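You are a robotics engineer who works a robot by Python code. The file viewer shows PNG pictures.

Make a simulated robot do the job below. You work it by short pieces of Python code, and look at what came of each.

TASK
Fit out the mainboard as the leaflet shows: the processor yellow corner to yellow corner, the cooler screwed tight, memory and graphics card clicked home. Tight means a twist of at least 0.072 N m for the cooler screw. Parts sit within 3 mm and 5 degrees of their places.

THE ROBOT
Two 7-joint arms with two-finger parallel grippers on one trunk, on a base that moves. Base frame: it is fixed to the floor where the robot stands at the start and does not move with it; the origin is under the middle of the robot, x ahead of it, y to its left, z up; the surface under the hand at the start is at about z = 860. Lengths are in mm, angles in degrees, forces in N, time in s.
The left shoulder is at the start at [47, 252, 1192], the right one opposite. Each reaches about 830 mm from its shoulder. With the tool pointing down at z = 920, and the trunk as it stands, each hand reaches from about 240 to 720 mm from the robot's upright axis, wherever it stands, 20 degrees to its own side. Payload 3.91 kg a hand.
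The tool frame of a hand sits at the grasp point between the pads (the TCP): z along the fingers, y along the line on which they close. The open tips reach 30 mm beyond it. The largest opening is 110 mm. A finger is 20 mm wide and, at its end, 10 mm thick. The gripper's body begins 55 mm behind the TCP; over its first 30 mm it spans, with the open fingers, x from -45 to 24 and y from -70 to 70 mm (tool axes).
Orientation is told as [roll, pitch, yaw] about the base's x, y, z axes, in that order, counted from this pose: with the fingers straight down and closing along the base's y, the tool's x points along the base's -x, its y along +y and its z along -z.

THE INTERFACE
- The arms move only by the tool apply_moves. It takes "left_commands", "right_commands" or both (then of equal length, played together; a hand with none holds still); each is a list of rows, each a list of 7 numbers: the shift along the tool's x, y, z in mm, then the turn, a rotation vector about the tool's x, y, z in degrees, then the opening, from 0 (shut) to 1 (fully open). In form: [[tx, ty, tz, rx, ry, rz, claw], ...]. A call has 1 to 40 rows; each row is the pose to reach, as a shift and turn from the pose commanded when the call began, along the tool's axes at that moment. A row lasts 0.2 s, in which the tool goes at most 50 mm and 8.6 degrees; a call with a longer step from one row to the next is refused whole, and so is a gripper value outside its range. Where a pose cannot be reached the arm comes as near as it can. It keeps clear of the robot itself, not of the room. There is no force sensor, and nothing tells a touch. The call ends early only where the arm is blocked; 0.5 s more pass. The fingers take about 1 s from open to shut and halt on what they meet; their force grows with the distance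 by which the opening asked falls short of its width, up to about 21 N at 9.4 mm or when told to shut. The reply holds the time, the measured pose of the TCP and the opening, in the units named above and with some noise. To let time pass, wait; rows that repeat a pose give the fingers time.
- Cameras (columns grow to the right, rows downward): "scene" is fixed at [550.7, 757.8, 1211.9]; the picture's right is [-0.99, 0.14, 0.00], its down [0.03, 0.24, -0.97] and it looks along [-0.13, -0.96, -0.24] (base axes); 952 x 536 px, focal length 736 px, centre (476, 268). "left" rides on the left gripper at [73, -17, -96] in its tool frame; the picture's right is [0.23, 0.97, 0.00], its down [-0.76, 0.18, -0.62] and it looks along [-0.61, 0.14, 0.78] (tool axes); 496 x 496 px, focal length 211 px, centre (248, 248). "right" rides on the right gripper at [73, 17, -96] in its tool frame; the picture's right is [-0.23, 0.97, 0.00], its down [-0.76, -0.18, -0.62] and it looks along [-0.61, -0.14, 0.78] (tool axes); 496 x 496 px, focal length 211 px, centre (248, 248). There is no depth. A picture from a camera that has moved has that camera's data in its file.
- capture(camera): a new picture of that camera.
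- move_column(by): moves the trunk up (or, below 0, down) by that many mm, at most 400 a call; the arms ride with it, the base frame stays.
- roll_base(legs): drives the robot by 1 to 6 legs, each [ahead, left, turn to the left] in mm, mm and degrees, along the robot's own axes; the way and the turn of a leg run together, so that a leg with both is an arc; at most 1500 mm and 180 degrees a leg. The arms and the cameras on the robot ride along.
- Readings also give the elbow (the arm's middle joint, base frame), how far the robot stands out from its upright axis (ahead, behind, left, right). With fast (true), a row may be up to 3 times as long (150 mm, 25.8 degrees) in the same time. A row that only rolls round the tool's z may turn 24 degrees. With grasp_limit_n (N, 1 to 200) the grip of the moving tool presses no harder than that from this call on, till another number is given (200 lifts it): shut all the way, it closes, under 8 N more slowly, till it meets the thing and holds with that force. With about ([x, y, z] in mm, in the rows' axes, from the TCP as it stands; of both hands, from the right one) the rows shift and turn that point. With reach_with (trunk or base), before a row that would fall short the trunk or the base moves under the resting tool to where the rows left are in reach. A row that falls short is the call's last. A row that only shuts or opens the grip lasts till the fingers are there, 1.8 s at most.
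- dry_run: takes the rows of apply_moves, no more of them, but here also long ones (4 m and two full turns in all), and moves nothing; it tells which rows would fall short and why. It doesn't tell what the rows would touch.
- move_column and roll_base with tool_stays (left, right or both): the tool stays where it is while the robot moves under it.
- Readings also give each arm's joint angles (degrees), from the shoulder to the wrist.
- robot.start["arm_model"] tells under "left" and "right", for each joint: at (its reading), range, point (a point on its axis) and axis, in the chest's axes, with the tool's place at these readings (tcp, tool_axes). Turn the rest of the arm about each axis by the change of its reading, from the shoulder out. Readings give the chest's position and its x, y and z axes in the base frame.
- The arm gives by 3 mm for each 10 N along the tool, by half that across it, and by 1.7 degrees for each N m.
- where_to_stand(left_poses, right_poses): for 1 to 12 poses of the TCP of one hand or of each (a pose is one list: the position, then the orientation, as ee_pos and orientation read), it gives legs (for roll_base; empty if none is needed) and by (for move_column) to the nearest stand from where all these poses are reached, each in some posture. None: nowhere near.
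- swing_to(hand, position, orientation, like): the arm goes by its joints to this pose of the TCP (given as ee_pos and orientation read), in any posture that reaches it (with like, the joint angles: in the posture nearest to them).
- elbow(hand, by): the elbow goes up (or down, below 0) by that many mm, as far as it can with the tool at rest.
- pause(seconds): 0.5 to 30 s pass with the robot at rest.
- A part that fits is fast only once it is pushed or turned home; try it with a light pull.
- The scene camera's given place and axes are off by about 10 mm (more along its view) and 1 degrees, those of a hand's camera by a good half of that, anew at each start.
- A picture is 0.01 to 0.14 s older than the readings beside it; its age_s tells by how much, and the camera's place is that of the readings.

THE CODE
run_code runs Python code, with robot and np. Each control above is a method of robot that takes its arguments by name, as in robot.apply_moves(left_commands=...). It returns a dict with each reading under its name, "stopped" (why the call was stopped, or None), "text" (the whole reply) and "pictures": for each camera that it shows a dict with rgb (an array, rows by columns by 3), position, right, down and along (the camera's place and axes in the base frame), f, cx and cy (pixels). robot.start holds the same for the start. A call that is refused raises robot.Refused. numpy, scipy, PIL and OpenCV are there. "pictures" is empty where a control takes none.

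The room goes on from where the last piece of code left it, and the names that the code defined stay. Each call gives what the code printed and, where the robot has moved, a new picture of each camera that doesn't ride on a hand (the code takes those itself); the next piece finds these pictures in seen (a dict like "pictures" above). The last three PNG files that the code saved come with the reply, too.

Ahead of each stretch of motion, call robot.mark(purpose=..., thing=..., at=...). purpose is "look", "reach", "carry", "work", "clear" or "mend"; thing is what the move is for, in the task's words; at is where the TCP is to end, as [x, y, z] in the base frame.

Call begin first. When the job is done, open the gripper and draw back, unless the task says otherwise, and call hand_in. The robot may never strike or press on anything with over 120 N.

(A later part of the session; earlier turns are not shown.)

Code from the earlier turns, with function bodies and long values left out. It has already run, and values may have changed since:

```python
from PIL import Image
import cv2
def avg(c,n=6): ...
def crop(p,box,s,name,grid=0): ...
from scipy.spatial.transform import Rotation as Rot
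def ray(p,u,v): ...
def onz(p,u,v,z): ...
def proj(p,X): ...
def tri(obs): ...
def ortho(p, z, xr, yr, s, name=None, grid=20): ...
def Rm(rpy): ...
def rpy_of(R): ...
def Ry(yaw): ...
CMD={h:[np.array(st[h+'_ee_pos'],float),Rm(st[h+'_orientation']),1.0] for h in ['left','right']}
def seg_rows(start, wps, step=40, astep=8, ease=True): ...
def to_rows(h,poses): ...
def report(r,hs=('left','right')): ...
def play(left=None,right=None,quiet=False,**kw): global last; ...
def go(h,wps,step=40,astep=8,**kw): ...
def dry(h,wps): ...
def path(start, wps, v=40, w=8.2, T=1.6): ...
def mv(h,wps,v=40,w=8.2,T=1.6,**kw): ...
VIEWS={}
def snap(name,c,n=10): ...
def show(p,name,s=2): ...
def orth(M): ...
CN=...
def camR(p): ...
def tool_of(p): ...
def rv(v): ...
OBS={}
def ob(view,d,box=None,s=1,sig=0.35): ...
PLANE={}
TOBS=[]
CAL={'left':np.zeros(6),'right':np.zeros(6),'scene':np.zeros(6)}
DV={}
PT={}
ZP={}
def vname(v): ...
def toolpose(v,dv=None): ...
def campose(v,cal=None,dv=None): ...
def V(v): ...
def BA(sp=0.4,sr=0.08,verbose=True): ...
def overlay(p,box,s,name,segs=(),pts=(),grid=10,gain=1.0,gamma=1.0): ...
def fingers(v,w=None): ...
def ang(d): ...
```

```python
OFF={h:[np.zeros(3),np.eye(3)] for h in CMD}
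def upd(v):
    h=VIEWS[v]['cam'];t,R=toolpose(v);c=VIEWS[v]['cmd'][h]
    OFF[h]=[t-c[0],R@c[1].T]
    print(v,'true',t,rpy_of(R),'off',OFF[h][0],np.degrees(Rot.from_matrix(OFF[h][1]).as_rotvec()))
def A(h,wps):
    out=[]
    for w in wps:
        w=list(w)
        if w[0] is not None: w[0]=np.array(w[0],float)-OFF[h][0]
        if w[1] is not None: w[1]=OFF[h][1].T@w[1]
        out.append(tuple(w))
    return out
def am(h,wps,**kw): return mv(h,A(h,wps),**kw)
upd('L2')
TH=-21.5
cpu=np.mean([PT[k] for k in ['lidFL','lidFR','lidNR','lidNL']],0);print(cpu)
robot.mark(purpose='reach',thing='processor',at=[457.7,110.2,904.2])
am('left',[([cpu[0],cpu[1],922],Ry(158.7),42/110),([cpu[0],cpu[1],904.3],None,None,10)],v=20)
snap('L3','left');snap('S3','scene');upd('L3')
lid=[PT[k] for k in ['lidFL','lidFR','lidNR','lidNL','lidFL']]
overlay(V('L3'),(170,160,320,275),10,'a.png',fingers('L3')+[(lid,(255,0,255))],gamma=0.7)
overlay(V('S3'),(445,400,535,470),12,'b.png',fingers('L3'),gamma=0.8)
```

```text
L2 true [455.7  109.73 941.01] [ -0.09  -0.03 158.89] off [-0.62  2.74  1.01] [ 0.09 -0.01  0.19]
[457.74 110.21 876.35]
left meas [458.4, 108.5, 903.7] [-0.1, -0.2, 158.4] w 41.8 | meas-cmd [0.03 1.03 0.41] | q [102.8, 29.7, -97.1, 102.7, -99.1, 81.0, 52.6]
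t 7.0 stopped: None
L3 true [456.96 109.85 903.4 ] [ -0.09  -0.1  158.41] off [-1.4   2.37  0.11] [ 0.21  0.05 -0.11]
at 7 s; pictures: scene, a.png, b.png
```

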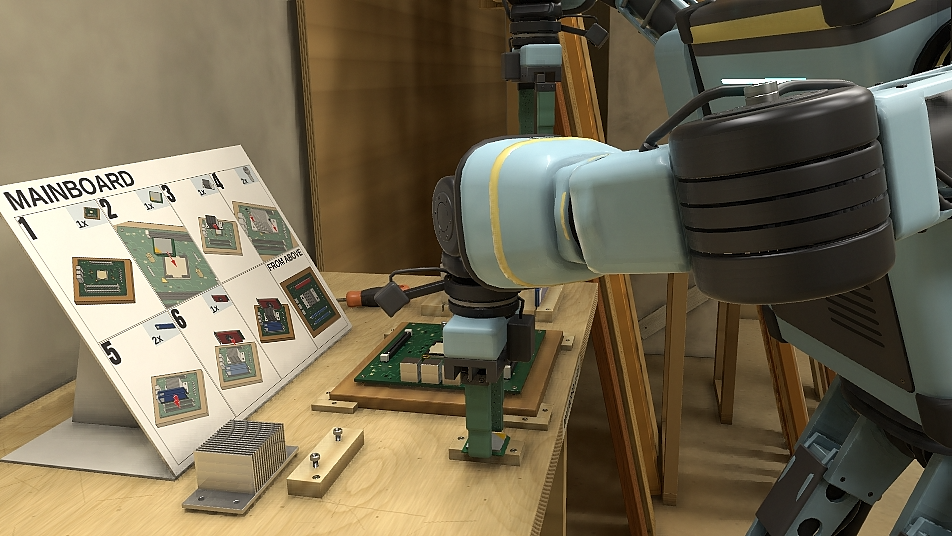

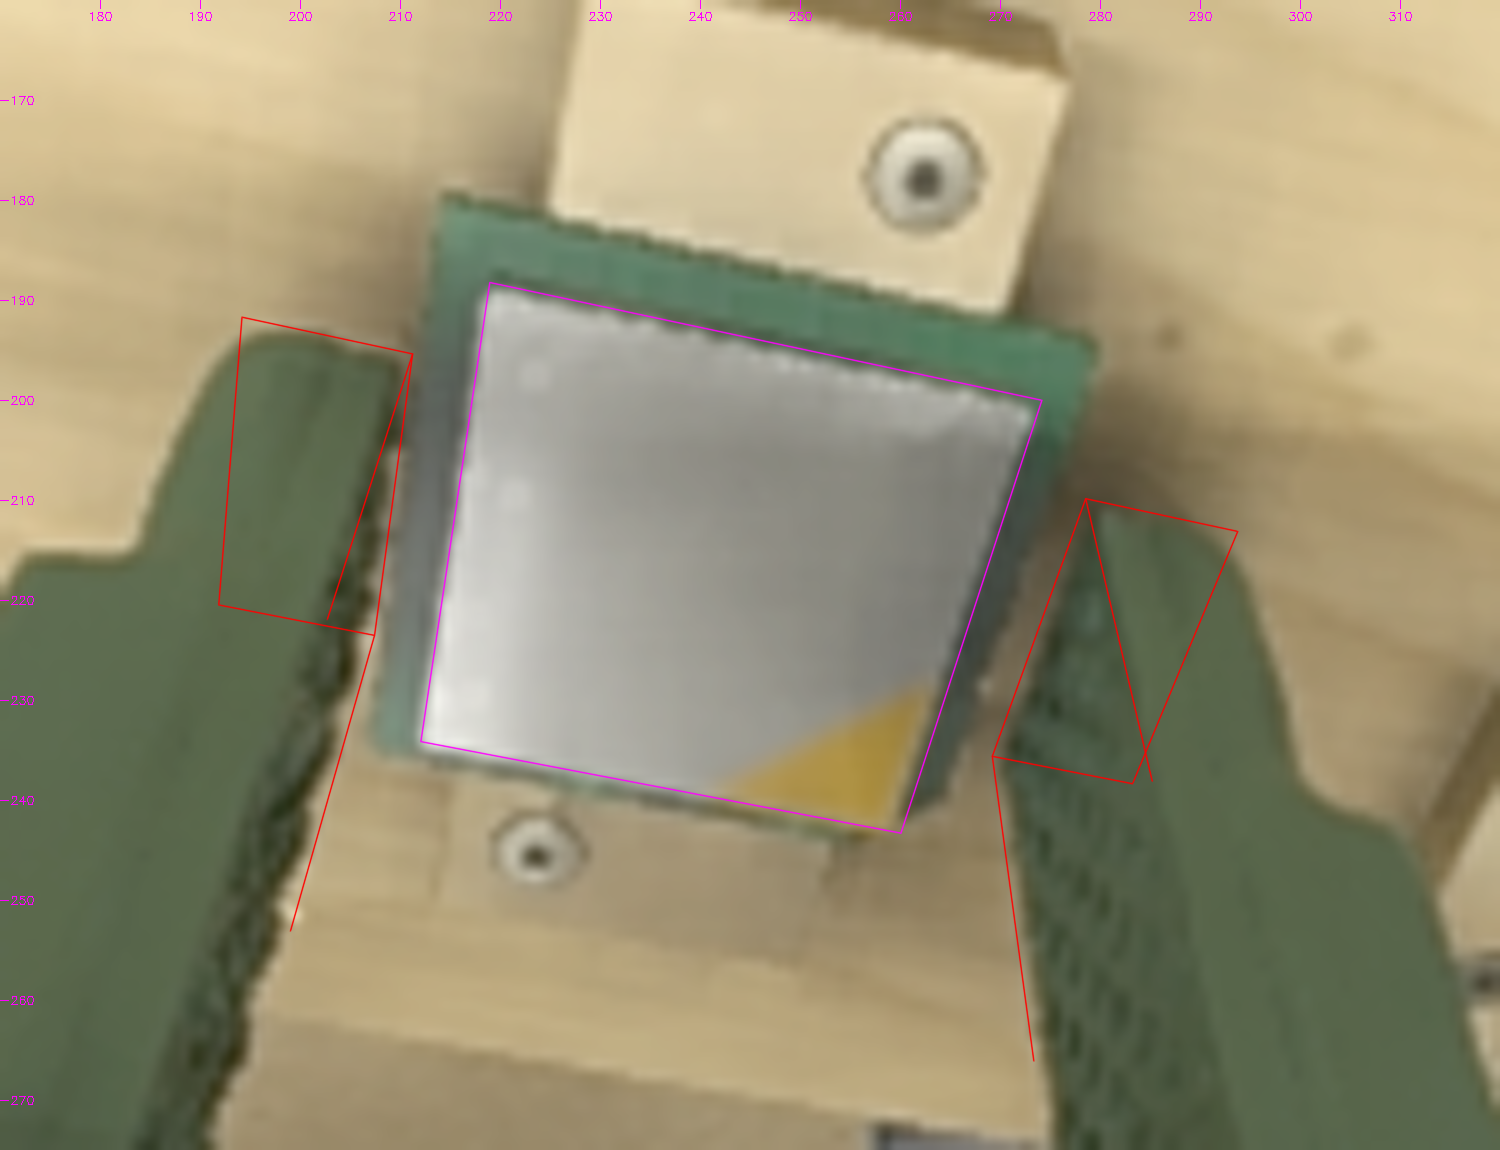

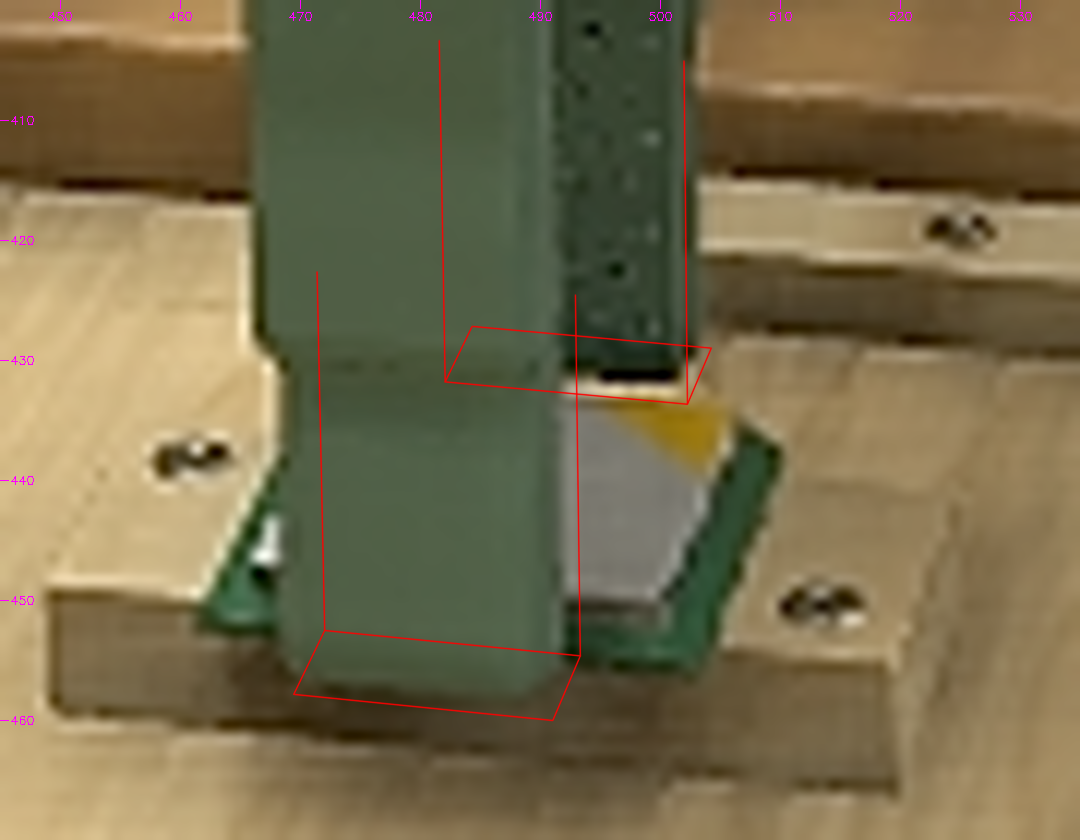

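```python
ob('L3',dict(lidFL=(487,287),lidFR=(1040,406),lidNR=(897,832),lidNL=(418,745),cb2=(925,178),cb1=(536,856),spB=(1168,337),spC=(1350,343)),(170,160),10)
def patch(p,X,r,s):
    g=np.arange(-r,r+1e-6,s);P=np.stack(np.broadcast_arrays(X[0]+g[:,None],X[1]+g[None,:],X[2]),-1)
    uv=proj(p,P).astype(np.float32);H,W=p['rgb'].shape[:2]
    if ((P-p['position'])@p['along']).min()<20 or uv.min()<1 or uv[...,0].max()>W-1 or uv[...,1].max()>H-1: return None
    if 'gray' not in p: p['gray']=np.log(p['rgb'].astype(np.float32).mean(2)+15)
    return cv2.remap(p['gray'],uv[...,0]-0.5,uv[...,1]-0.5,cv2.INTER_CUBIC)
def match(pa,pb,X,r=7,m=2.5,s=0.25):
    # where the flat patch round X of view a lies in view b
    a=patch(pa,X,r,s);b=patch(pb,X,r+m,s)
    if a is None or b is None: return None
    ra=np.linalg.norm(X-pa['position'])/pa['f'];rb=np.linalg.norm(X-pb['position'])/pb['f'];rr=max(ra,rb)
    def bp(im,r0):
        im=cv2.GaussianBlur(im,(0,0),max(0.3,0.7*np.sqrt(max(rr**2-r0**2,0))/s));return im-cv2.GaussianBlur(im,(0,0),2.5*rr/s)
    c=cv2.matchTemplate(bp(b,rb),bp(a,ra),cv2.TM_CCOEFF_NORMED);i,j=np.unravel_index(c.argmax(),c.shape)
    if min(i,j)<2 or i>c.shape[0]-3 or j>c.shape[1]-3: return None
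    gx=(c[i+1,j]-c[i-1,j])/2;gy=(c[i,j+1]-c[i,j-1])/2
    Hs=np.array([[c[i+1,j]+c[i-1,j]-2*c[i,j],(c[i+1,j+1]+c[i-1,j-1]-c[i+1,j-1]-c[i-1,j+1])/4],[0,c[i,j+1]+c[i,j-1]-2*c[i,j]]]);Hs[1,0]=Hs[0,1]
    ev=np.linalg.eigvalsh(-Hs)
    if ev[0]<=0 or ev[0]/ev[1]<0.2: return None
    d=(np.array([i,j])-np.linalg.solve(Hs,[gx,gy])-(c.shape[0]-1)/2)*s
    return proj(pb,X+np.r_[d,0]),c[i,j],d
def automatch(v,names=None,thr=0.8,m=2.5,sig=0.3,verbose=True):
    pb=V(v);n=0;got=[]
    for k in (names or list(REF)):
        rv_,r=REF[k]
        if rv_==v or k not in PT or v in OBS.get(k,{}): continue
        pa=V(rv_);u,w,_=OBS[k][rv_];X=onz(pa,u,w,PT[k][2])
        q=match(pa,pb,X,r,m)
        if q is not None and q[1]>thr: OBS[k][v]=(q[0][0],q[0][1],sig);got.append(q[2])
    if verbose: print(v,'matched',len(got),np.median(got,0) if got else '')
REF={}
def seed(v,z,plane,region,n=40,r=6,tag=None,mind=9,q=0.03):
    # corner-like spots of a flat face seen in view v; region = (a0,a1,b0,b1) in table axes
    p=V(v);s=0.5;a0,a1,b0,b1=region
    ga=np.arange(a0,a1,s);gb=np.arange(b0,b1,s)
    P=W(ga[:,None],gb[None,:],z);uv=proj(p,P).astype(np.float32)
    g=np.log(p['rgb'].astype(np.float32).mean(2)+15)
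    im=cv2.remap(g,uv[...,0]-0.5,uv[...,1]-0.5,cv2.INTER_CUBIC,borderMode=cv2.BORDER_REPLICATE)
    c=cv2.goodFeaturesToTrack(cv2.GaussianBlur(im,(0,0),1.5),n,q,mind/s,blockSize=9)
    out=[]
    for j,i in c[:,0].astype(int):
        X=P[i,j]
        if patch(p,X,r,1) is None: continue
        k=f'{tag or v}_{plane}{len(out)}';u,w=proj(p,X);OBS[k]={v:(u,w,0.3)};PT[k]=X.copy();PLANE[k]=plane;REF[k]=(v,r);out.append(k)
    return out
O=np.array([469.6,-107.7]);ea=np.array([np.cos(np.radians(TH)),np.sin(np.radians(TH)),0]);eb=np.array([-ea[1],ea[0],0]);ez=np.array([0,0,1.])
def W(a,b,z):
    a,b,z=np.broadcast_arrays(np.asarray(a,float),np.asarray(b,float),np.asarray(z,float))
    return np.r_[O,0]+a[...,None]*ea+b[...,None]*eb+z[...,None]*ez
def TB(X):
    d=np.asarray(X,float)-np.r_[O,0];return np.stack([d@ea,d@eb,d[...,2]],-1)
print(TB(cpu))
ks=seed('L2',859.9,'table',(-40,40,150,330),30,r=8)
for v in ['L0','L1','L3']: automatch(v,ks,0.7)
TOBS[:]=[('L2','L2',(-10.3,28.5,30),280.3,237.2,0.8),('L2','L2',(10,28.5,29.5),290.2,213.3,0.8),('L2','L2',(10,-28.5,29.5),198.1,193.3,0.8),
('S0','L2',(0,-37.9,29.5),480.0,423.1,0.5),('S0','L1',(-9.8,-46.8,29.4),445.5,318.9,0.5),('S0','L1',(-9.8,46.8,29.4),547.2,318.7,0.5),
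('S0','L3',(0,-31.1,29.5),480.0,457.3,0.5),('S0','L3',(-5,21.8,30),497.3,431.9,0.5)]
E=BA();upd('L3');upd('L2')
cpu=np.mean([PT[k] for k in ['lidFL','lidFR','lidNR','lidNL']],0);t,R=toolpose('L3');print(cpu,PT['cb1'],R.T@(cpu-t))
```

```text
[-90.9  198.4  876.35]
L0 matched 5 [0.53 0.25]
L1 matched 3 [ 0.12 -0.07]
L3 matched 2 [-0.87  0.06]
left [-5.52  4.92  7.82  0.11  0.11 -0.14] sd [0.48 0.47 0.5  0.1  0.12 0.24]
right [-1.02  8.87 -2.78 -0.1   0.23  0.05] sd [2.16 1.87 1.95 0.23 0.28 0.25]
scene [  3.15 -20.93  -5.32   0.26  -1.06  -0.56] sd [2.78 2.06 2.13 0.16 0.15 0.23]
L0 [ 0.21  0.11  0.31 -0.   -0.02  0.04] n 43 rms 0.21
L1 [-0.1   0.04 -0.38 -0.    0.03  0.01] n 22 rms 0.2
L2 [-0.49  0.02 -0.25  0.03  0.   -0.04] n 26 rms 0.14
L3 [ 0.38 -0.22  0.31 -0.   -0.03 -0.  ] n 10 rms 0.12
R0 [ 0.01  0.06  0.02 -0.    0.01 -0.  ] n 20 rms 0.17
S0  n 26 rms 0.27
{'board': np.float64(883.67), 'bs': np.float64(883.76), 'latch': np.float64(898.23), 'lid': np.float64(875.93), 'table': np.float64(859.66)}
big []
tool [('L2', [-1.1, 0.9]), ('L2', [-0.6, -0.2]), ('L2', [0.4, 0.1]), ('S0', [-0.1, 0.4]), ('S0', [0.5, -0.1]), ('S0', [-0.1, -0.4]), ('S0', [-0.3, 0.2]), ('S0', [-0.4, 0.1])]
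L3 true [457.34 109.62 903.71] [ -0.1   -0.07 158.41] off [-1.03  2.15  0.42] [ 0.21  0.02 -0.11]
L2 true [455.36 109.89 940.67] [ -0.1   -0.05 158.85] off [-0.97  2.9   0.67] [0.11 0.01 0.15]
[457.65 110.23 875.93] [435.15 126.72 872.12] [ 0.1  -0.64 27.78]
at 7 s; pictures: none, as the robot has not moved
```

```python
def rel(h,d=(0,0,0),r=(0,0,0)):
    p,R,g=CMD[h];return p+R@np.array(d,float),R@rv(r)
p,R=rel('left',(0.1,-0.55,0.1),(0,0,-0.2))
play(left=[(p,R,42/110),(p,R,0.0)],grasp_limit_n=12)
snap('L4','left');snap('S4','scene')
overlay(V('L4'),(170,160,320,275),10,'a.png',fingers('L4'),gamma=0.7)
overlay(V('S4'),(445,400,535,470),12,'b.png',gamma=0.8)
```

```text
left meas [458.5, 108.9, 904.0] [0.2, -0.1, 158.9] w 32.4 | meas-cmd [-0.16  0.95  0.81] | q [103.7, 29.8, -98.1, 102.8, -98.3, 79.9, 53.0]
t 8.4 stopped: None
at 8 s; pictures: scene, a.png, b.png
```

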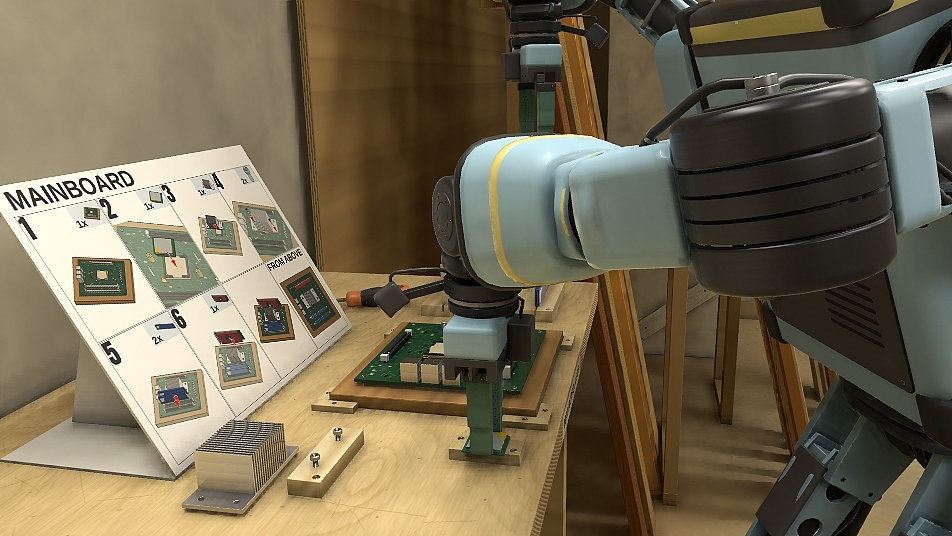

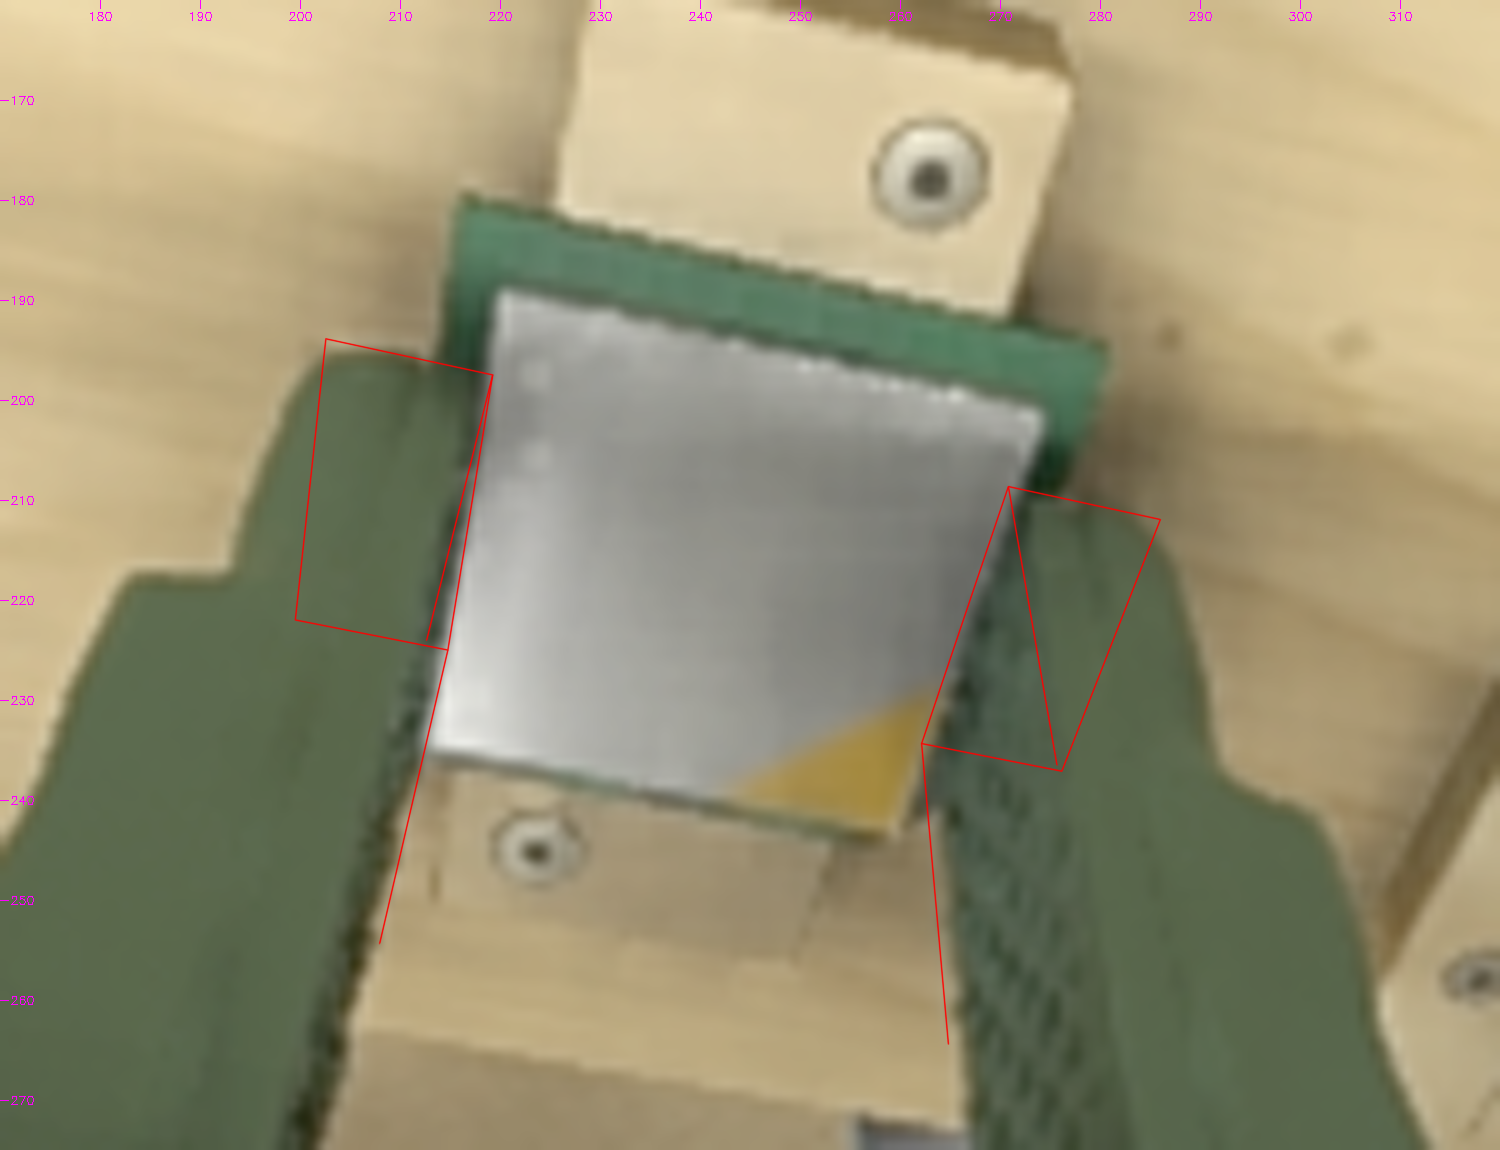

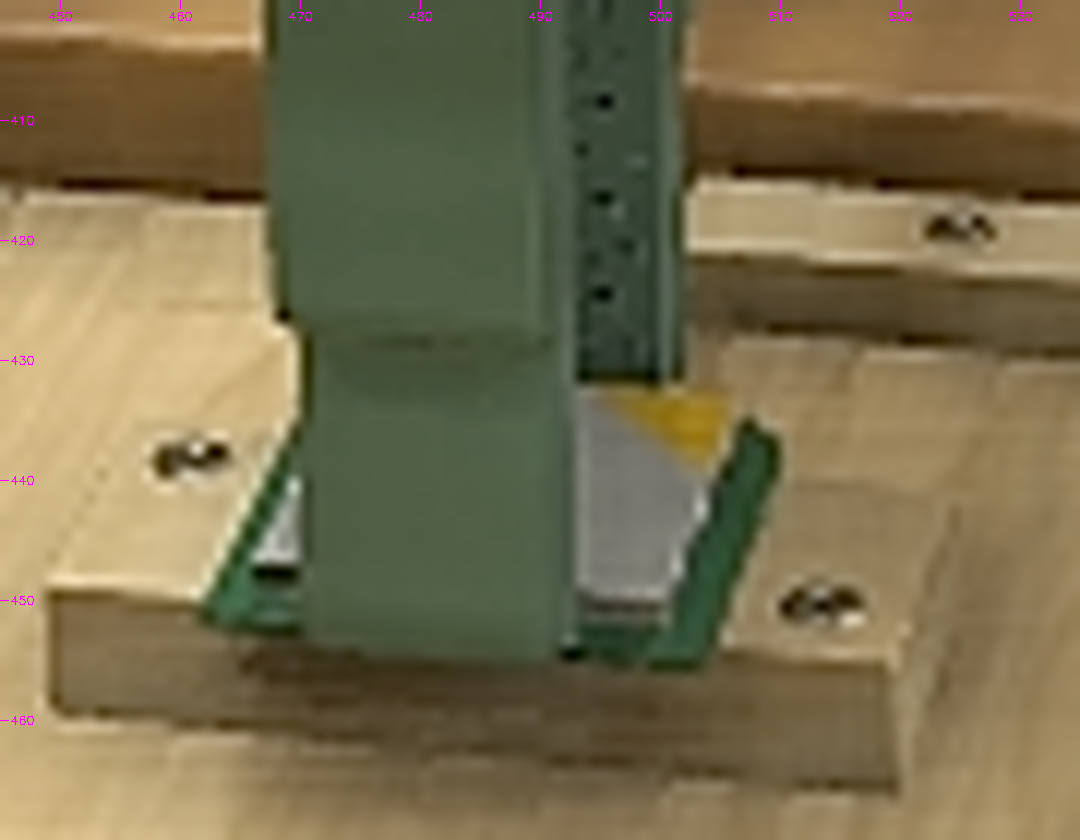

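```python
robot.mark(purpose='carry',thing='processor',at=[469.6,-107.7,919])
p=CMD['left'][0]+OFF['left'][0]
am('left',[(p+[0,0,30],None,None,20),(p+[0,-30,58],Ry(TH+165),None),(W(0,70,962),Ry(TH+100),None),(W(0,28,948),Ry(TH+90),None,25)])
show(snap('L5','left'),'a.png');snap('S5','scene')
overlay(V('L5'),(160,90,340,275),8,'b.png',gamma=0.7)
```

```text
left meas [480.5, -83.8, 948.4] [0.0, 0.3, 68.5] w 32.4 | meas-cmd [-0.33  0.74  1.07] | q [106.7, -2.6, -94.3, 73.2, -92.5, 84.6, -35.6]
t 11.8 stopped: None
at 12 s; pictures: scene, a.png, b.png
```

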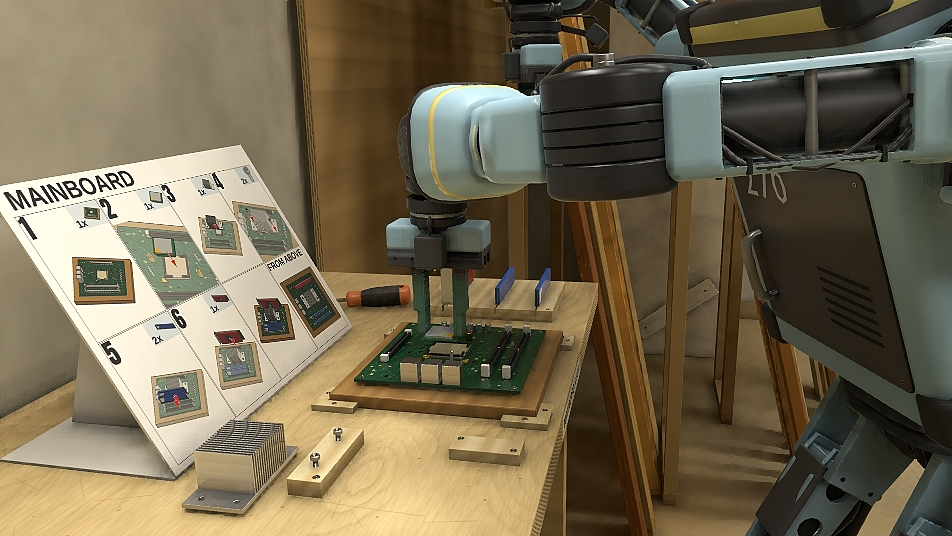

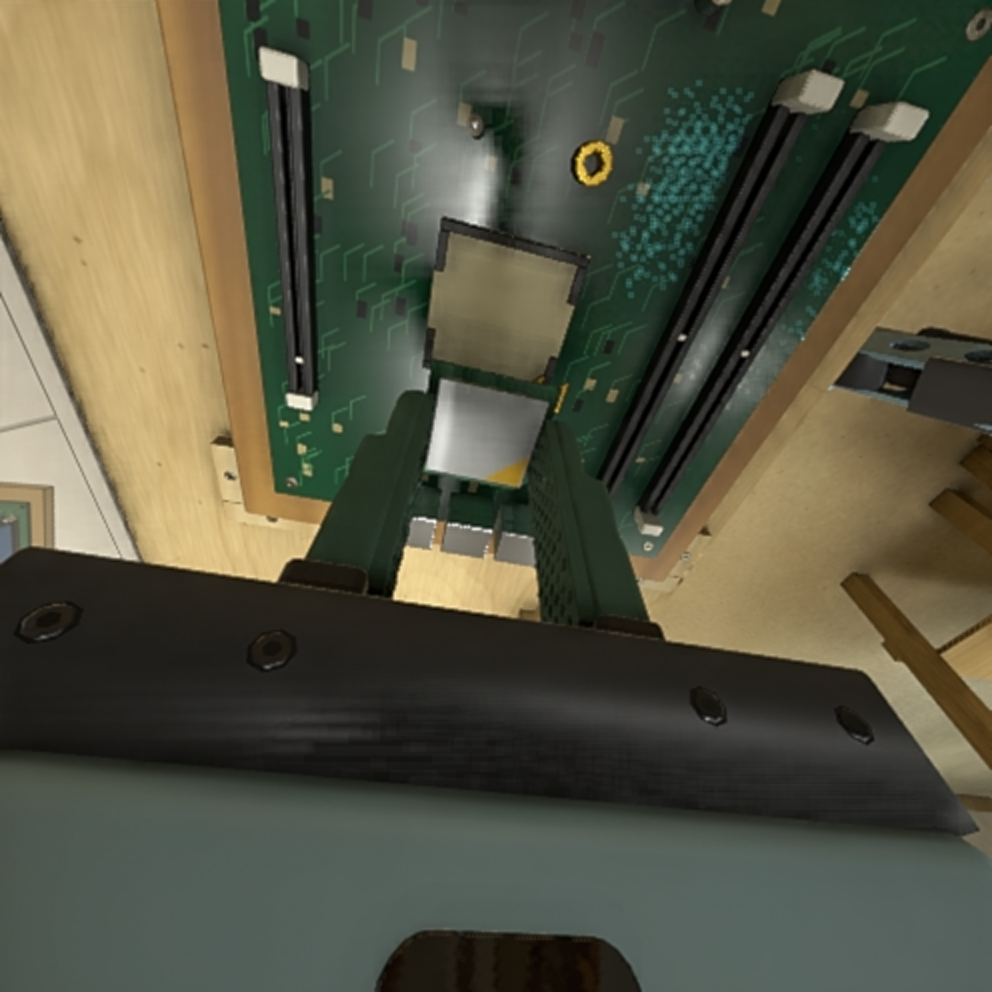

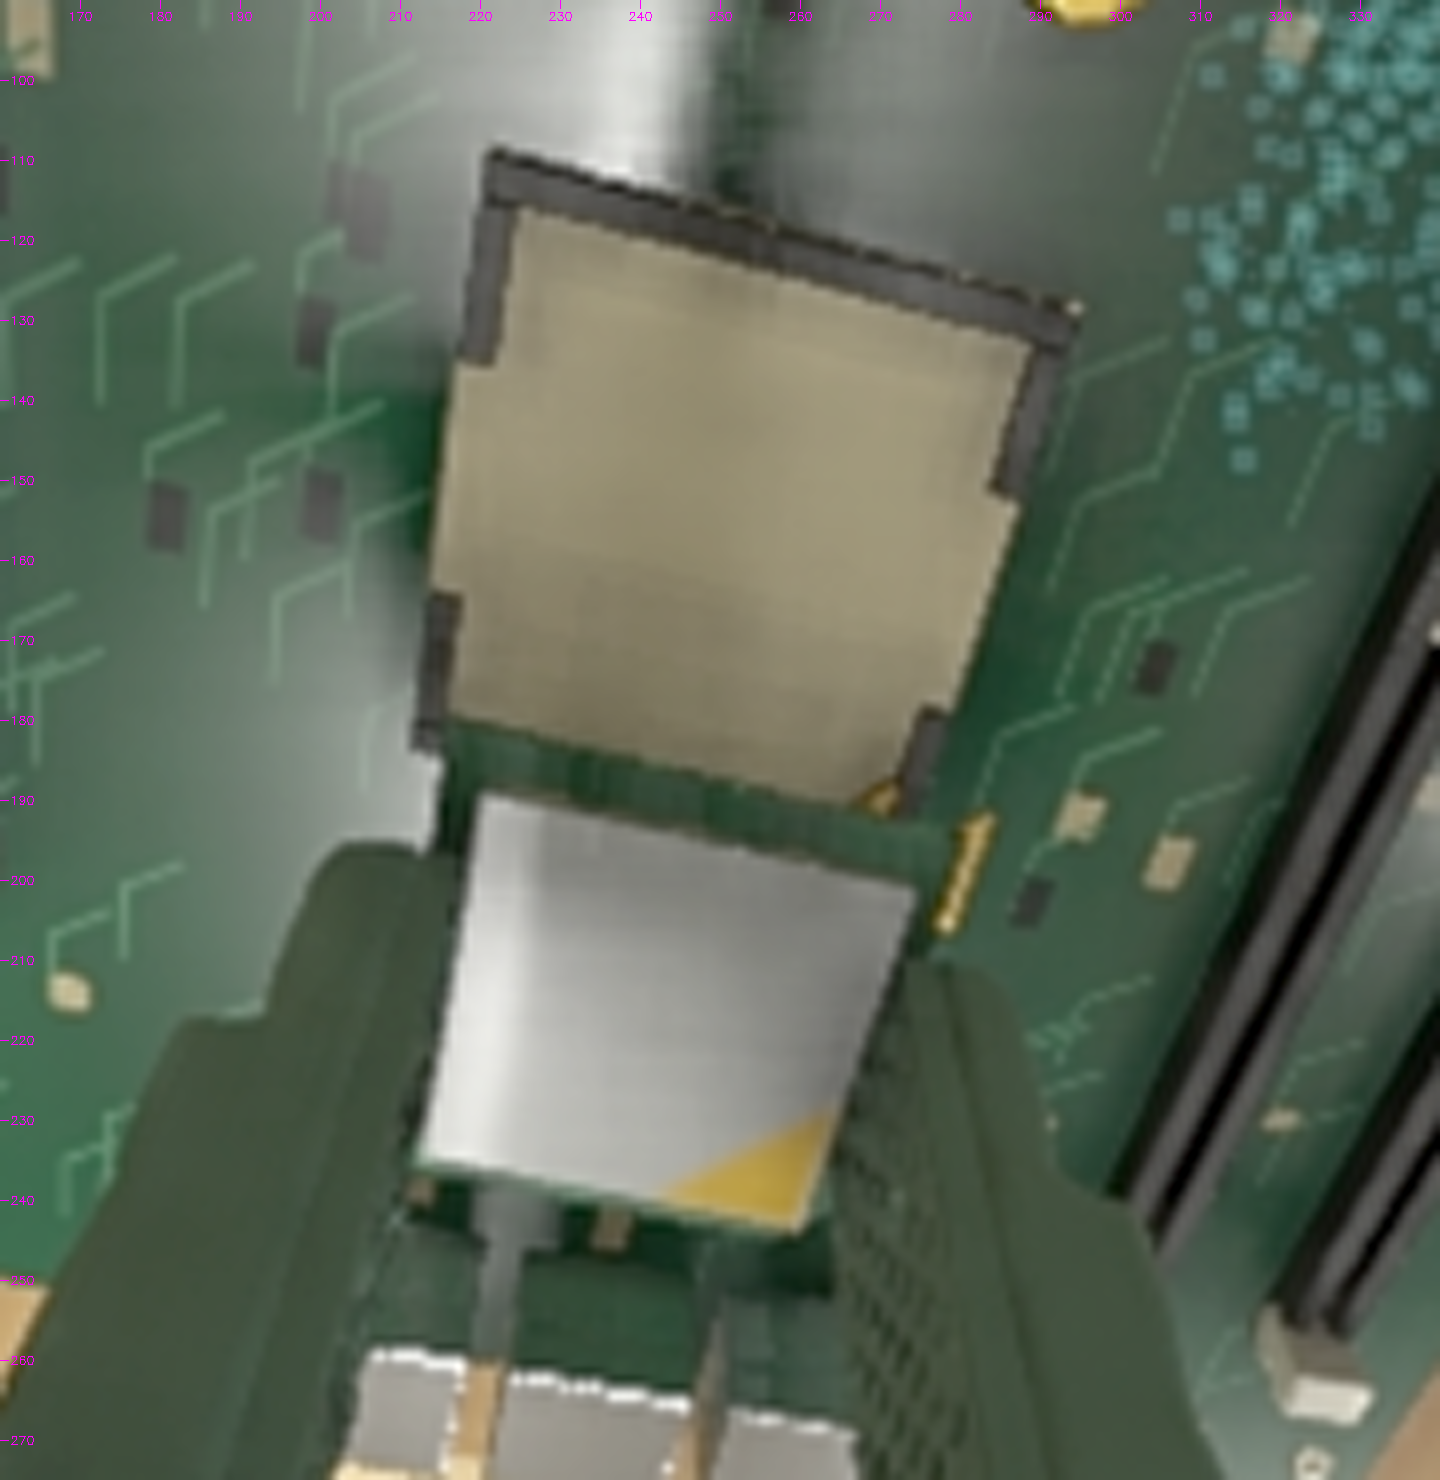

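```python
ks=seed('L0',883.7,'board',(-92,92,-96,96),90,r=5,mind=8,q=0.004)
def isflat(k):
    a,b,z=TB(PT[k])
    if -80<a<-38 and -78<b<82: return False
    if abs(a)<29 and abs(b)<29: return False
    if 62<a<90 and -62<b<62: return False
    if b<-74 and -40<a<45: return False
    if b>66 and -42<a<52: return False
    if abs(abs(a)-16.5)<9 and abs(abs(b)-46)<12: return False
    return True
for k in ks:
    if not isflat(k): del OBS[k],PT[k],PLANE[k],REF[k]
ks=[k for k in ks if k in PT];print(len(ks))
automatch('L5',ks,0.65);automatch('R0',ks,0.7);automatch('L2',ks,0.7)
p=V('L5')
pts=[PT[k] for k in PT if 'L5' in OBS.get(k,{})]
overlay(p,(110,0,496,290),4,'a.png',pts=[PT[k] for k in ['pinR','soR','lat1R','lat2R','latG','key1','key2','bs_NR','bs_NL','bs_FL','lat1L']]+pts,gamma=0.7,grid=20)
overlay(p,(220,40,320,110),12,'b.png',pts=[PT[k] for k in ['pinR','soR']],gamma=0.7)
overlay(p,(115,10,185,260),6,'c.png',gamma=0.7)
```

```text
32
L5 matched 9 [0.86 0.21]
R0 matched 9 [0.22 0.12]
L2 matched 0
at 12 s; pictures: a.png, b.png, c.png
```

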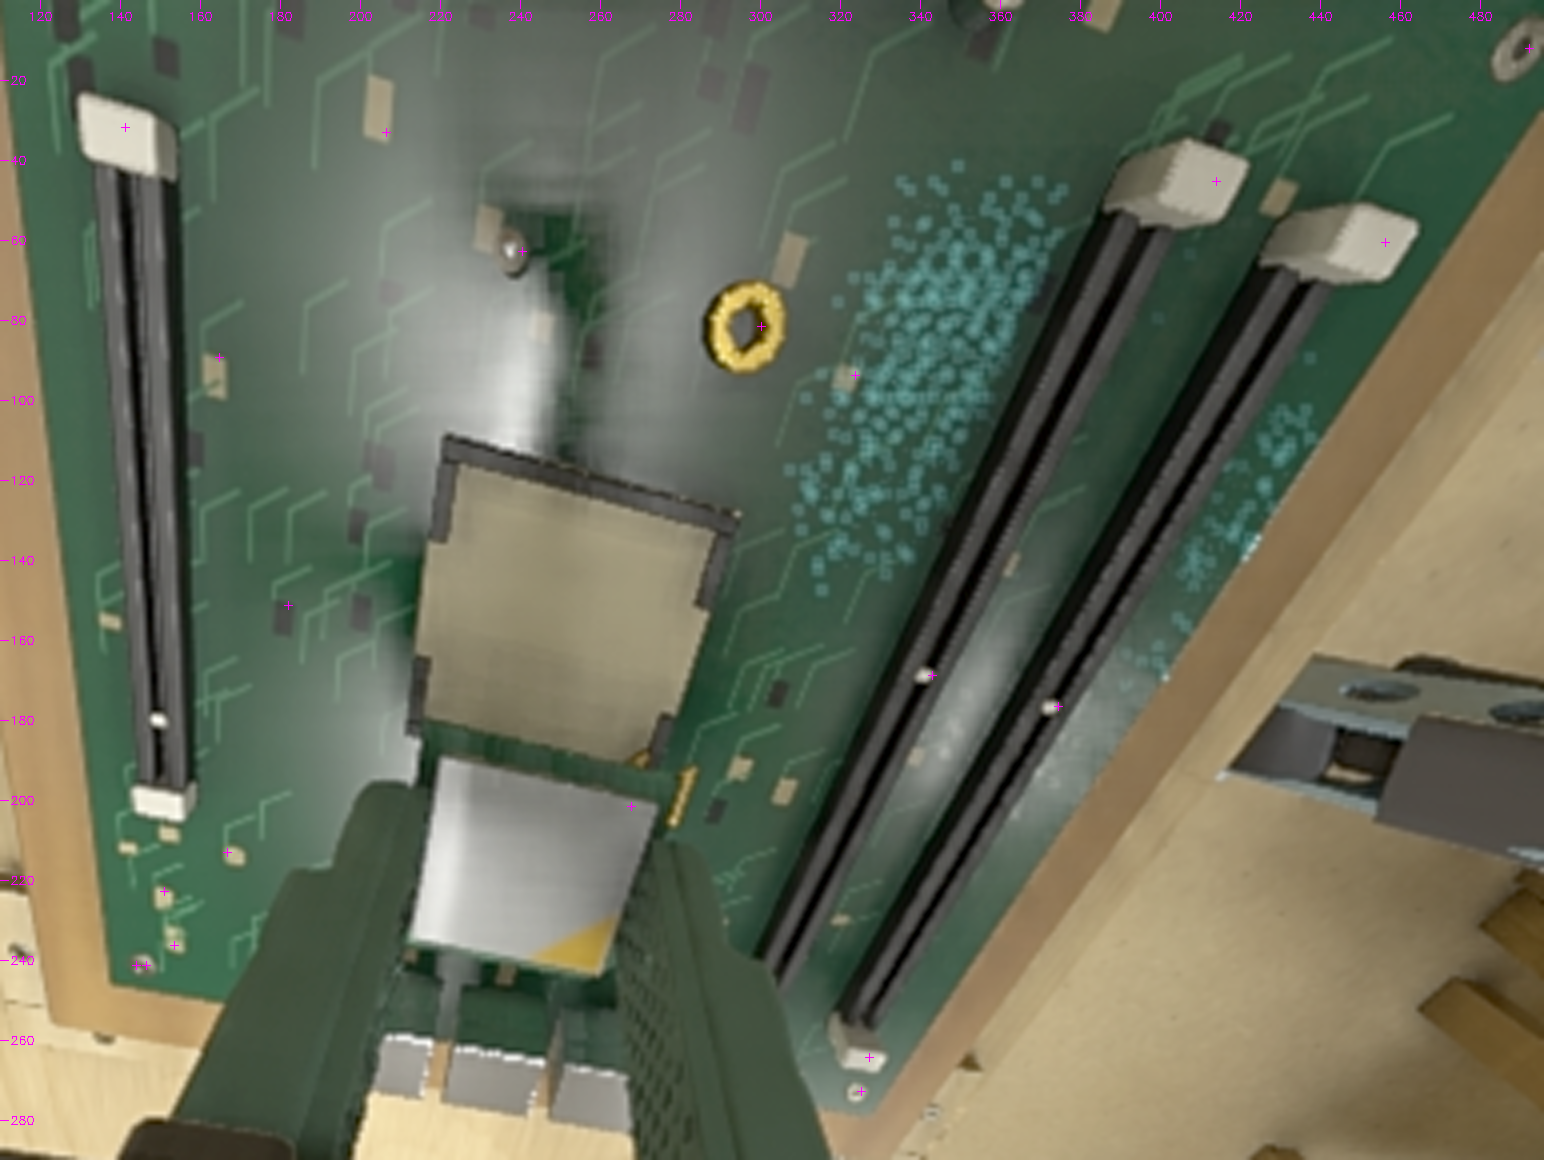

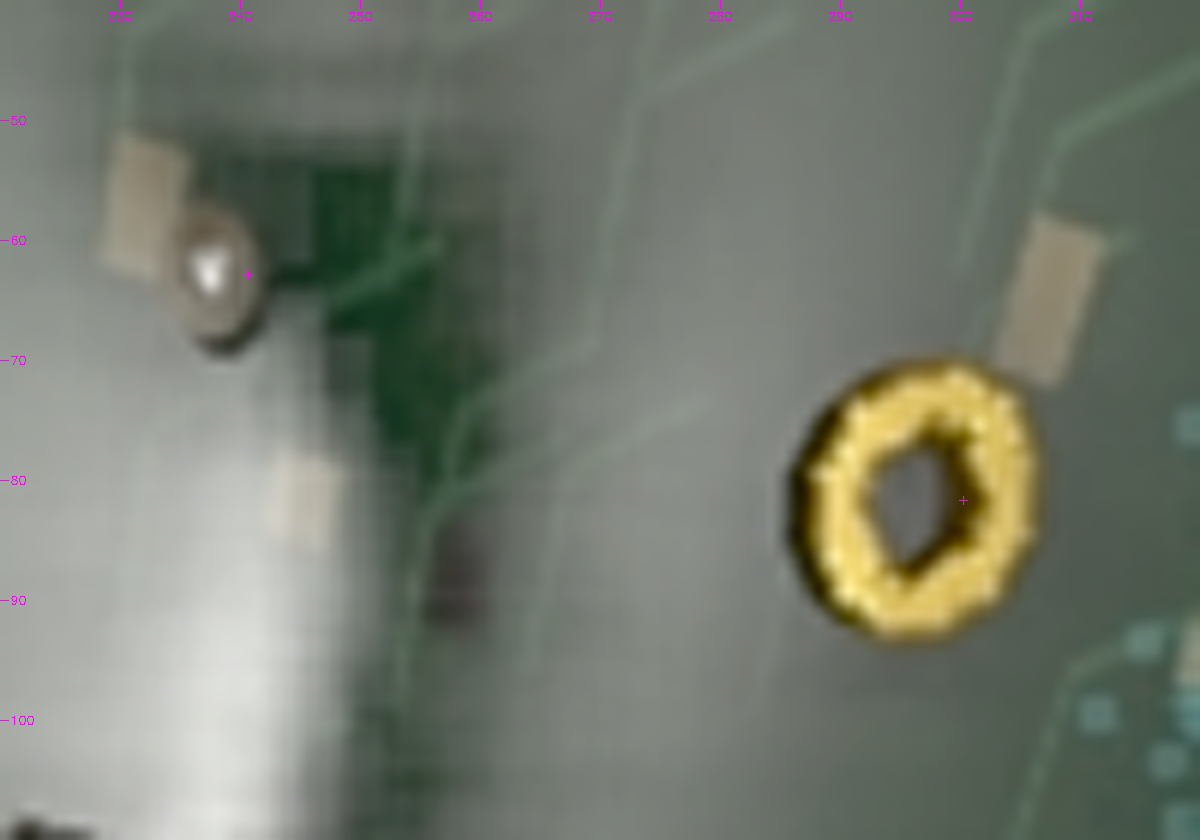

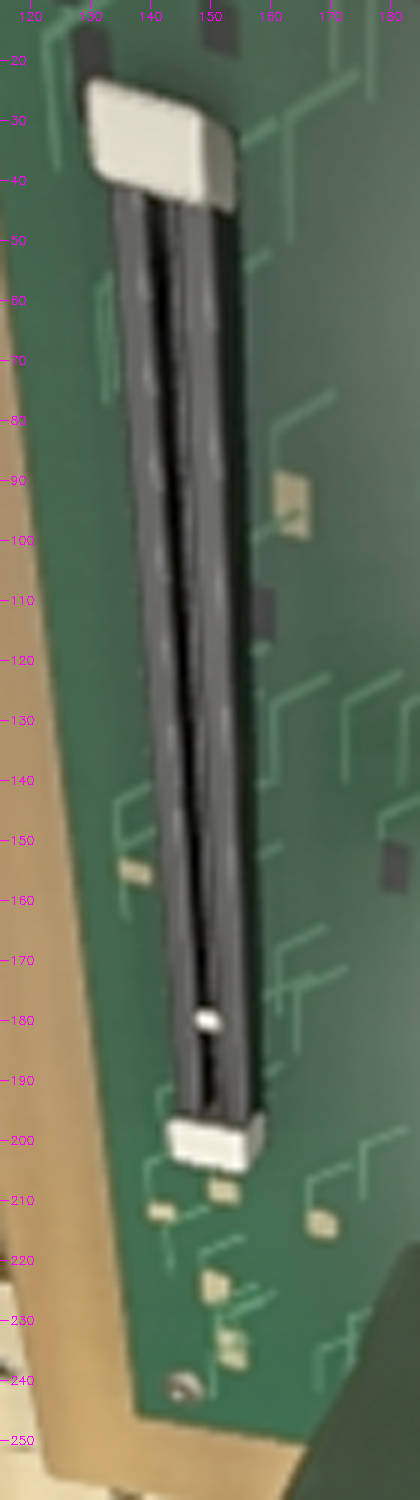

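```python
ob('L5',dict(lat1R=(1382,240),lat2R=(1213,179),latG=(118,129),key1=(1051,707),key2=(924,675),bs_NR=(1521,49),bs_NL=(857,1092),bs_FL=(143,964),lat1L=(866,1059),bNL=(873,1115)),(110,0),4,0.5)
ob('L5',dict(pinR=(211,272),soR=(922,502)),(220,40),12)
ob('L5',dict(skFR=(519,209),skNR=(1034,347)),(160,90),8)
ob('L0',dict(skNR=(342,312),skFR=(210,788)),(100,105),18,0.5)
PLANE['skNR']=PLANE['skFR']='sk';PLANE['pinL']=PLANE['pinR']='pin';PLANE['soL']=PLANE['soR']='so'
def prune(E,thr=1.2):
    n=0
    for (k,v),e in E.items():
        if k in REF and REF[k][0]!=v and np.linalg.norm(e)>thr and v in OBS[k]: del OBS[k][v];n+=1
    return n
E=BA(verbose=False)
while prune(E): E=BA(verbose=False)
E=BA();upd('L5')
for k in ['skNR','skFR','pinL','pinR','soL','soR','key1','key2','lat1L','lat1R','lat2L','lat2R','latG','bs_NL','bs_NR','bs_FL','bs_FR']: print(k,TB(PT[k]))
p=V('L5')
for z in [887,888.5]:
    print(z,[TB(onz(p,160+u/8,90+v/8,z))[:2] for u,v in [(519,209),(1034,347),(493,366),(462,597),(989,489),(919,707)]])
def intool(v,u,w,zt):
    p=V(v);t,R=toolpose(v);o,d=ray(p,u,w);o=R.T@(o-t);d=R.T@d;return o+d*(zt-o[2])/d[2]
q=np.array([intool('L5',160+u/8,90+v/8,27.8) for u,v in [(481,790),(918,888),(801,1229),(416,1158)]]);print(q,q.mean(0))
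q=np.array([intool('L4',170+u/10,160+v/10,27.8) for u,v in [(499,288),(1046,410),(901,836),(422,747)]]);print(q,q.mean(0))
print([intool('L4',170+u/10,160+v/10,32.2) for u,v in [(462,190),(1112,342)]])
```

```text
left [-5.34  4.93  7.9   0.19  0.05 -0.33] sd [0.4  0.37 0.46 0.08 0.1  0.15]
right [-1.77  7.76 -1.98 -0.12  0.12 -0.19] sd [1.75 1.39 1.52 0.18 0.24 0.18]
scene [  0.15 -20.79  -3.89   0.37  -1.11  -0.3 ] sd [1.9  1.84 1.87 0.13 0.14 0.14]
L0 [ 0.33  0.25  0.25  0.02 -0.02  0.05] n 61 rms 0.24
L1 [-0.07 -0.03 -0.4  -0.01  0.04  0.03] n 22 rms 0.2
L2 [-0.47  0.03 -0.23  0.03 -0.01 -0.02] n 26 rms 0.15
L3 [ 0.38 -0.14  0.32  0.   -0.03  0.  ] n 10 rms 0.13
L5 [-0.19 -0.15  0.05  0.01 -0.03 -0.04] n 23 rms 0.18
R0 [ 0.01  0.05  0.01 -0.    0.    0.  ] n 29 rms 0.18
S0  n 26 rms 0.26
{'board': np.float64(883.59), 'bs': np.float64(883.46), 'latch': np.float64(898.11), 'lid': np.float64(875.89), 'pin': np.float64(902.07), 'sk': np.float64(888.7), 'so': np.float64(893.3), 'table': np.float64(859.67)}
big [('L0_board50', 'L0', [0.9, 0.6])]
tool [('L2', [-1.3, 1.1]), ('L2', [-0.7, 0.1]), ('L2', [0.4, 0.1]), ('S0', [-0.3, 0.4]), ('S0', [0.5, -0.1]), ('S0', [-0.1, -0.3]), ('S0', [-0.4, 0.2]), ('S0', [-0.2, 0.1])]
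L5 true [480.2  -81.73 947.6 ] [-0.15  0.39 68.38] off [-0.62  2.82  0.27] [-0.3   0.01  0.03]
skNR [-18.32 -20.84 888.7 ]
skFR [ 22.23 -20.65 888.7 ]
pinL [-15.56  44.31 902.07]
pinR [ 18.96 -45.34 902.07]
soL [ 16.51  43.98 893.3 ]
soR [-12.86 -45.51 893.3 ]
key1 [-84.02  -9.04 889.95]
key2 [-60.06  -8.8  889.43]
lat1L [-84.36  68.2  898.11]
lat1R [-84.16 -70.95 898.11]
lat2L [-60.36  68.46 898.1 ]
lat2R [-60.3  -70.87 898.11]
latG [ 68.39 -45.72 890.76]
bs_NL [-97.62  90.41 883.46]
bs_NR [-96.64 -92.89 883.46]
bs_FL [ 76.01  91.32 883.45]
bs_FR [ 76.27 -91.81 883.46]
887 [array([ 22.36, -20.41]), array([-18.66, -20.63]), array([22.61, -9.43]), array([22.43,  8.82]), array([-18.68,  -9.89]), array([-18.65,   8.81])]
888.5 [array([ 22.25, -20.6 ]), array([-18.35, -20.82]), array([22.5 , -9.73]), array([22.32,  8.33]), array([-18.38, -10.19]), array([-18.34,   8.32])]
[[ 16.58 -16.43  27.8 ]
 [ 16.65  16.44  27.8 ]
 [-16.23  16.52  27.8 ]
 [-16.61 -16.79  27.8 ]] [ 0.1  -0.06 27.8 ]
[[ 16.52 -16.55  27.8 ]
 [ 16.62  16.36  27.8 ]
 [-16.21  16.5   27.8 ]
 [-16.54 -16.67  27.8 ]] [ 0.1  -0.09 27.8 ]
[array([ 19.95, -19.71,  32.2 ]), array([19.89, 19.93, 32.2 ])]
at 12 s; pictures: none, as the robot has not moved
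```

```python
O=W(1.9,-0.55,0)[:2];TH=-21.35
ea=np.array([np.cos(np.radians(TH)),np.sin(np.radians(TH)),0]);eb=np.array([-ea[1],ea[0],0])
print(O)
ks=seed('L5',883.6,'board',(-58,92,-85,70),120,r=4,mind=5,q=0.003)
def isflat5(k):
    a,b,z=TB(PT[k]);u,w,_=OBS[k]['L5']
    if a<-48: return False
    if abs(a)<27.5 and -28<b: return False
    if 57<a<80 and b<62: return False
    if abs(abs(a)-16)<9 and abs(b+45)<9: return False
    if 305<u<385 and 30<w<155: return False
    if 175<u<315 and w>190: return False
    if u>160 and w>225: return False
    return True
for k in ks:
    if not isflat5(k): del OBS[k],PT[k],PLANE[k],REF[k]
K5=[k for k in ks if k in PT];print(len(K5))
am('left',[(W(0,3,930),Ry(TH+90),None),(W(0,-0.1,923.0),None,None,8)],v=20)
snap('L6','left');snap('S6','scene')
automatch('L6',None,0.75)
automatch('L0',K5,0.75)
E=BA(verbose=False)
while prune(E,1.0): E=BA(verbose=False)
E=BA();upd('L6')
def sq(c,h,z): return [W(c[0]+x*h,c[1]+y*h,z) for x,y in [(1,1),(1,-1),(-1,-1),(-1,1),(1,1)]]
sc=(TB(PT['skNR'])+TB(PT['skFR']))/2;print(sc,TB(PT['skNR']),TB(PT['skFR']),TB(toolpose('L6')[0]),rpy_of(toolpose('L6')[1])[2]-90-TH)
overlay(V('L6'),(180,150,310,265),12,'a.png',[sq((0,0),20.3,888.7)],gamma=0.7)
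overlay(V('S6'),(410,315,485,370),16,'b.png',gamma=0.8)
```

```text
[ 471.17 -108.91]
16
left meas [471.1, -111.9, 924.6] [0.0, -0.1, 68.4] w 32.4 | meas-cmd [-0.65 -0.08  1.87] | q [104.4, -7.7, -95.9, 68.2, -94.0, 83.1, -35.2]
t 13.1 stopped: None
L6 matched 21 [-0.3  -0.91]
L0 matched 7 [ 0.14 -0.06]
left [-5.21  4.99  7.73  0.21  0.04 -0.3 ] sd [0.38 0.35 0.44 0.07 0.09 0.12]
right [-1.16  7.29 -2.34 -0.12  0.1  -0.16] sd [1.68 1.31 1.45 0.18 0.24 0.16]
scene [  0.49 -20.23  -3.5    0.39  -1.12  -0.33] sd [1.73 1.79 1.84 0.13 0.14 0.12]
L0 [ 0.3   0.22  0.33  0.02 -0.01  0.05] n 69 rms 0.24
L1 [-0.1  -0.06 -0.41 -0.01  0.05  0.03] n 22 rms 0.2
L2 [-0.46  0.01 -0.31  0.04 -0.01 -0.03] n 26 rms 0.15
L3 [ 0.41 -0.15  0.21 -0.   -0.03  0.  ] n 10 rms 0.13
L5 [-0.24 -0.45 -0.04 -0.   -0.03 -0.05] n 33 rms 0.2
L6 [ 0.08  0.39  0.21  0.02 -0.01  0.02] n 21 rms 0.18
R0 [ 0.01  0.05  0.01 -0.    0.    0.  ] n 29 rms 0.18
S0  n 26 rms 0.26
{'board': np.float64(883.38), 'bs': np.float64(883.3), 'latch': np.float64(897.97), 'lid': np.float64(875.76), 'pin': np.float64(901.91), 'sk': np.float64(888.53), 'so': np.float64(893.15), 'table': np.float64(859.51)}
big [('L0_board50', 'L0', [0.7, 0.8])]
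tool [('L2', [-1.3, 1.1]), ('L2', [-0.8, 0.1]), ('L2', [0.5, 0.1]), ('S0', [-0.3, 0.4]), ('S0', [0.6, -0.1]), ('S0', [-0.1, -0.3]), ('S0', [-0.4, 0.2]), ('S0', [-0.3, 0.1])]
L6 true [ 471.18 -109.25  923.28] [ 0.03 -0.15 68.4 ] off [-0.57  2.56  0.55] [-0.15 -0.01 -0.22]
[  0.03 -20.57 888.53] [-20.28 -20.6  888.53] [ 20.33 -20.54 888.53] [  0.14  -0.32 923.28] -0.24730905774136858
at 13 s; pictures: scene, a.png, b.png
```

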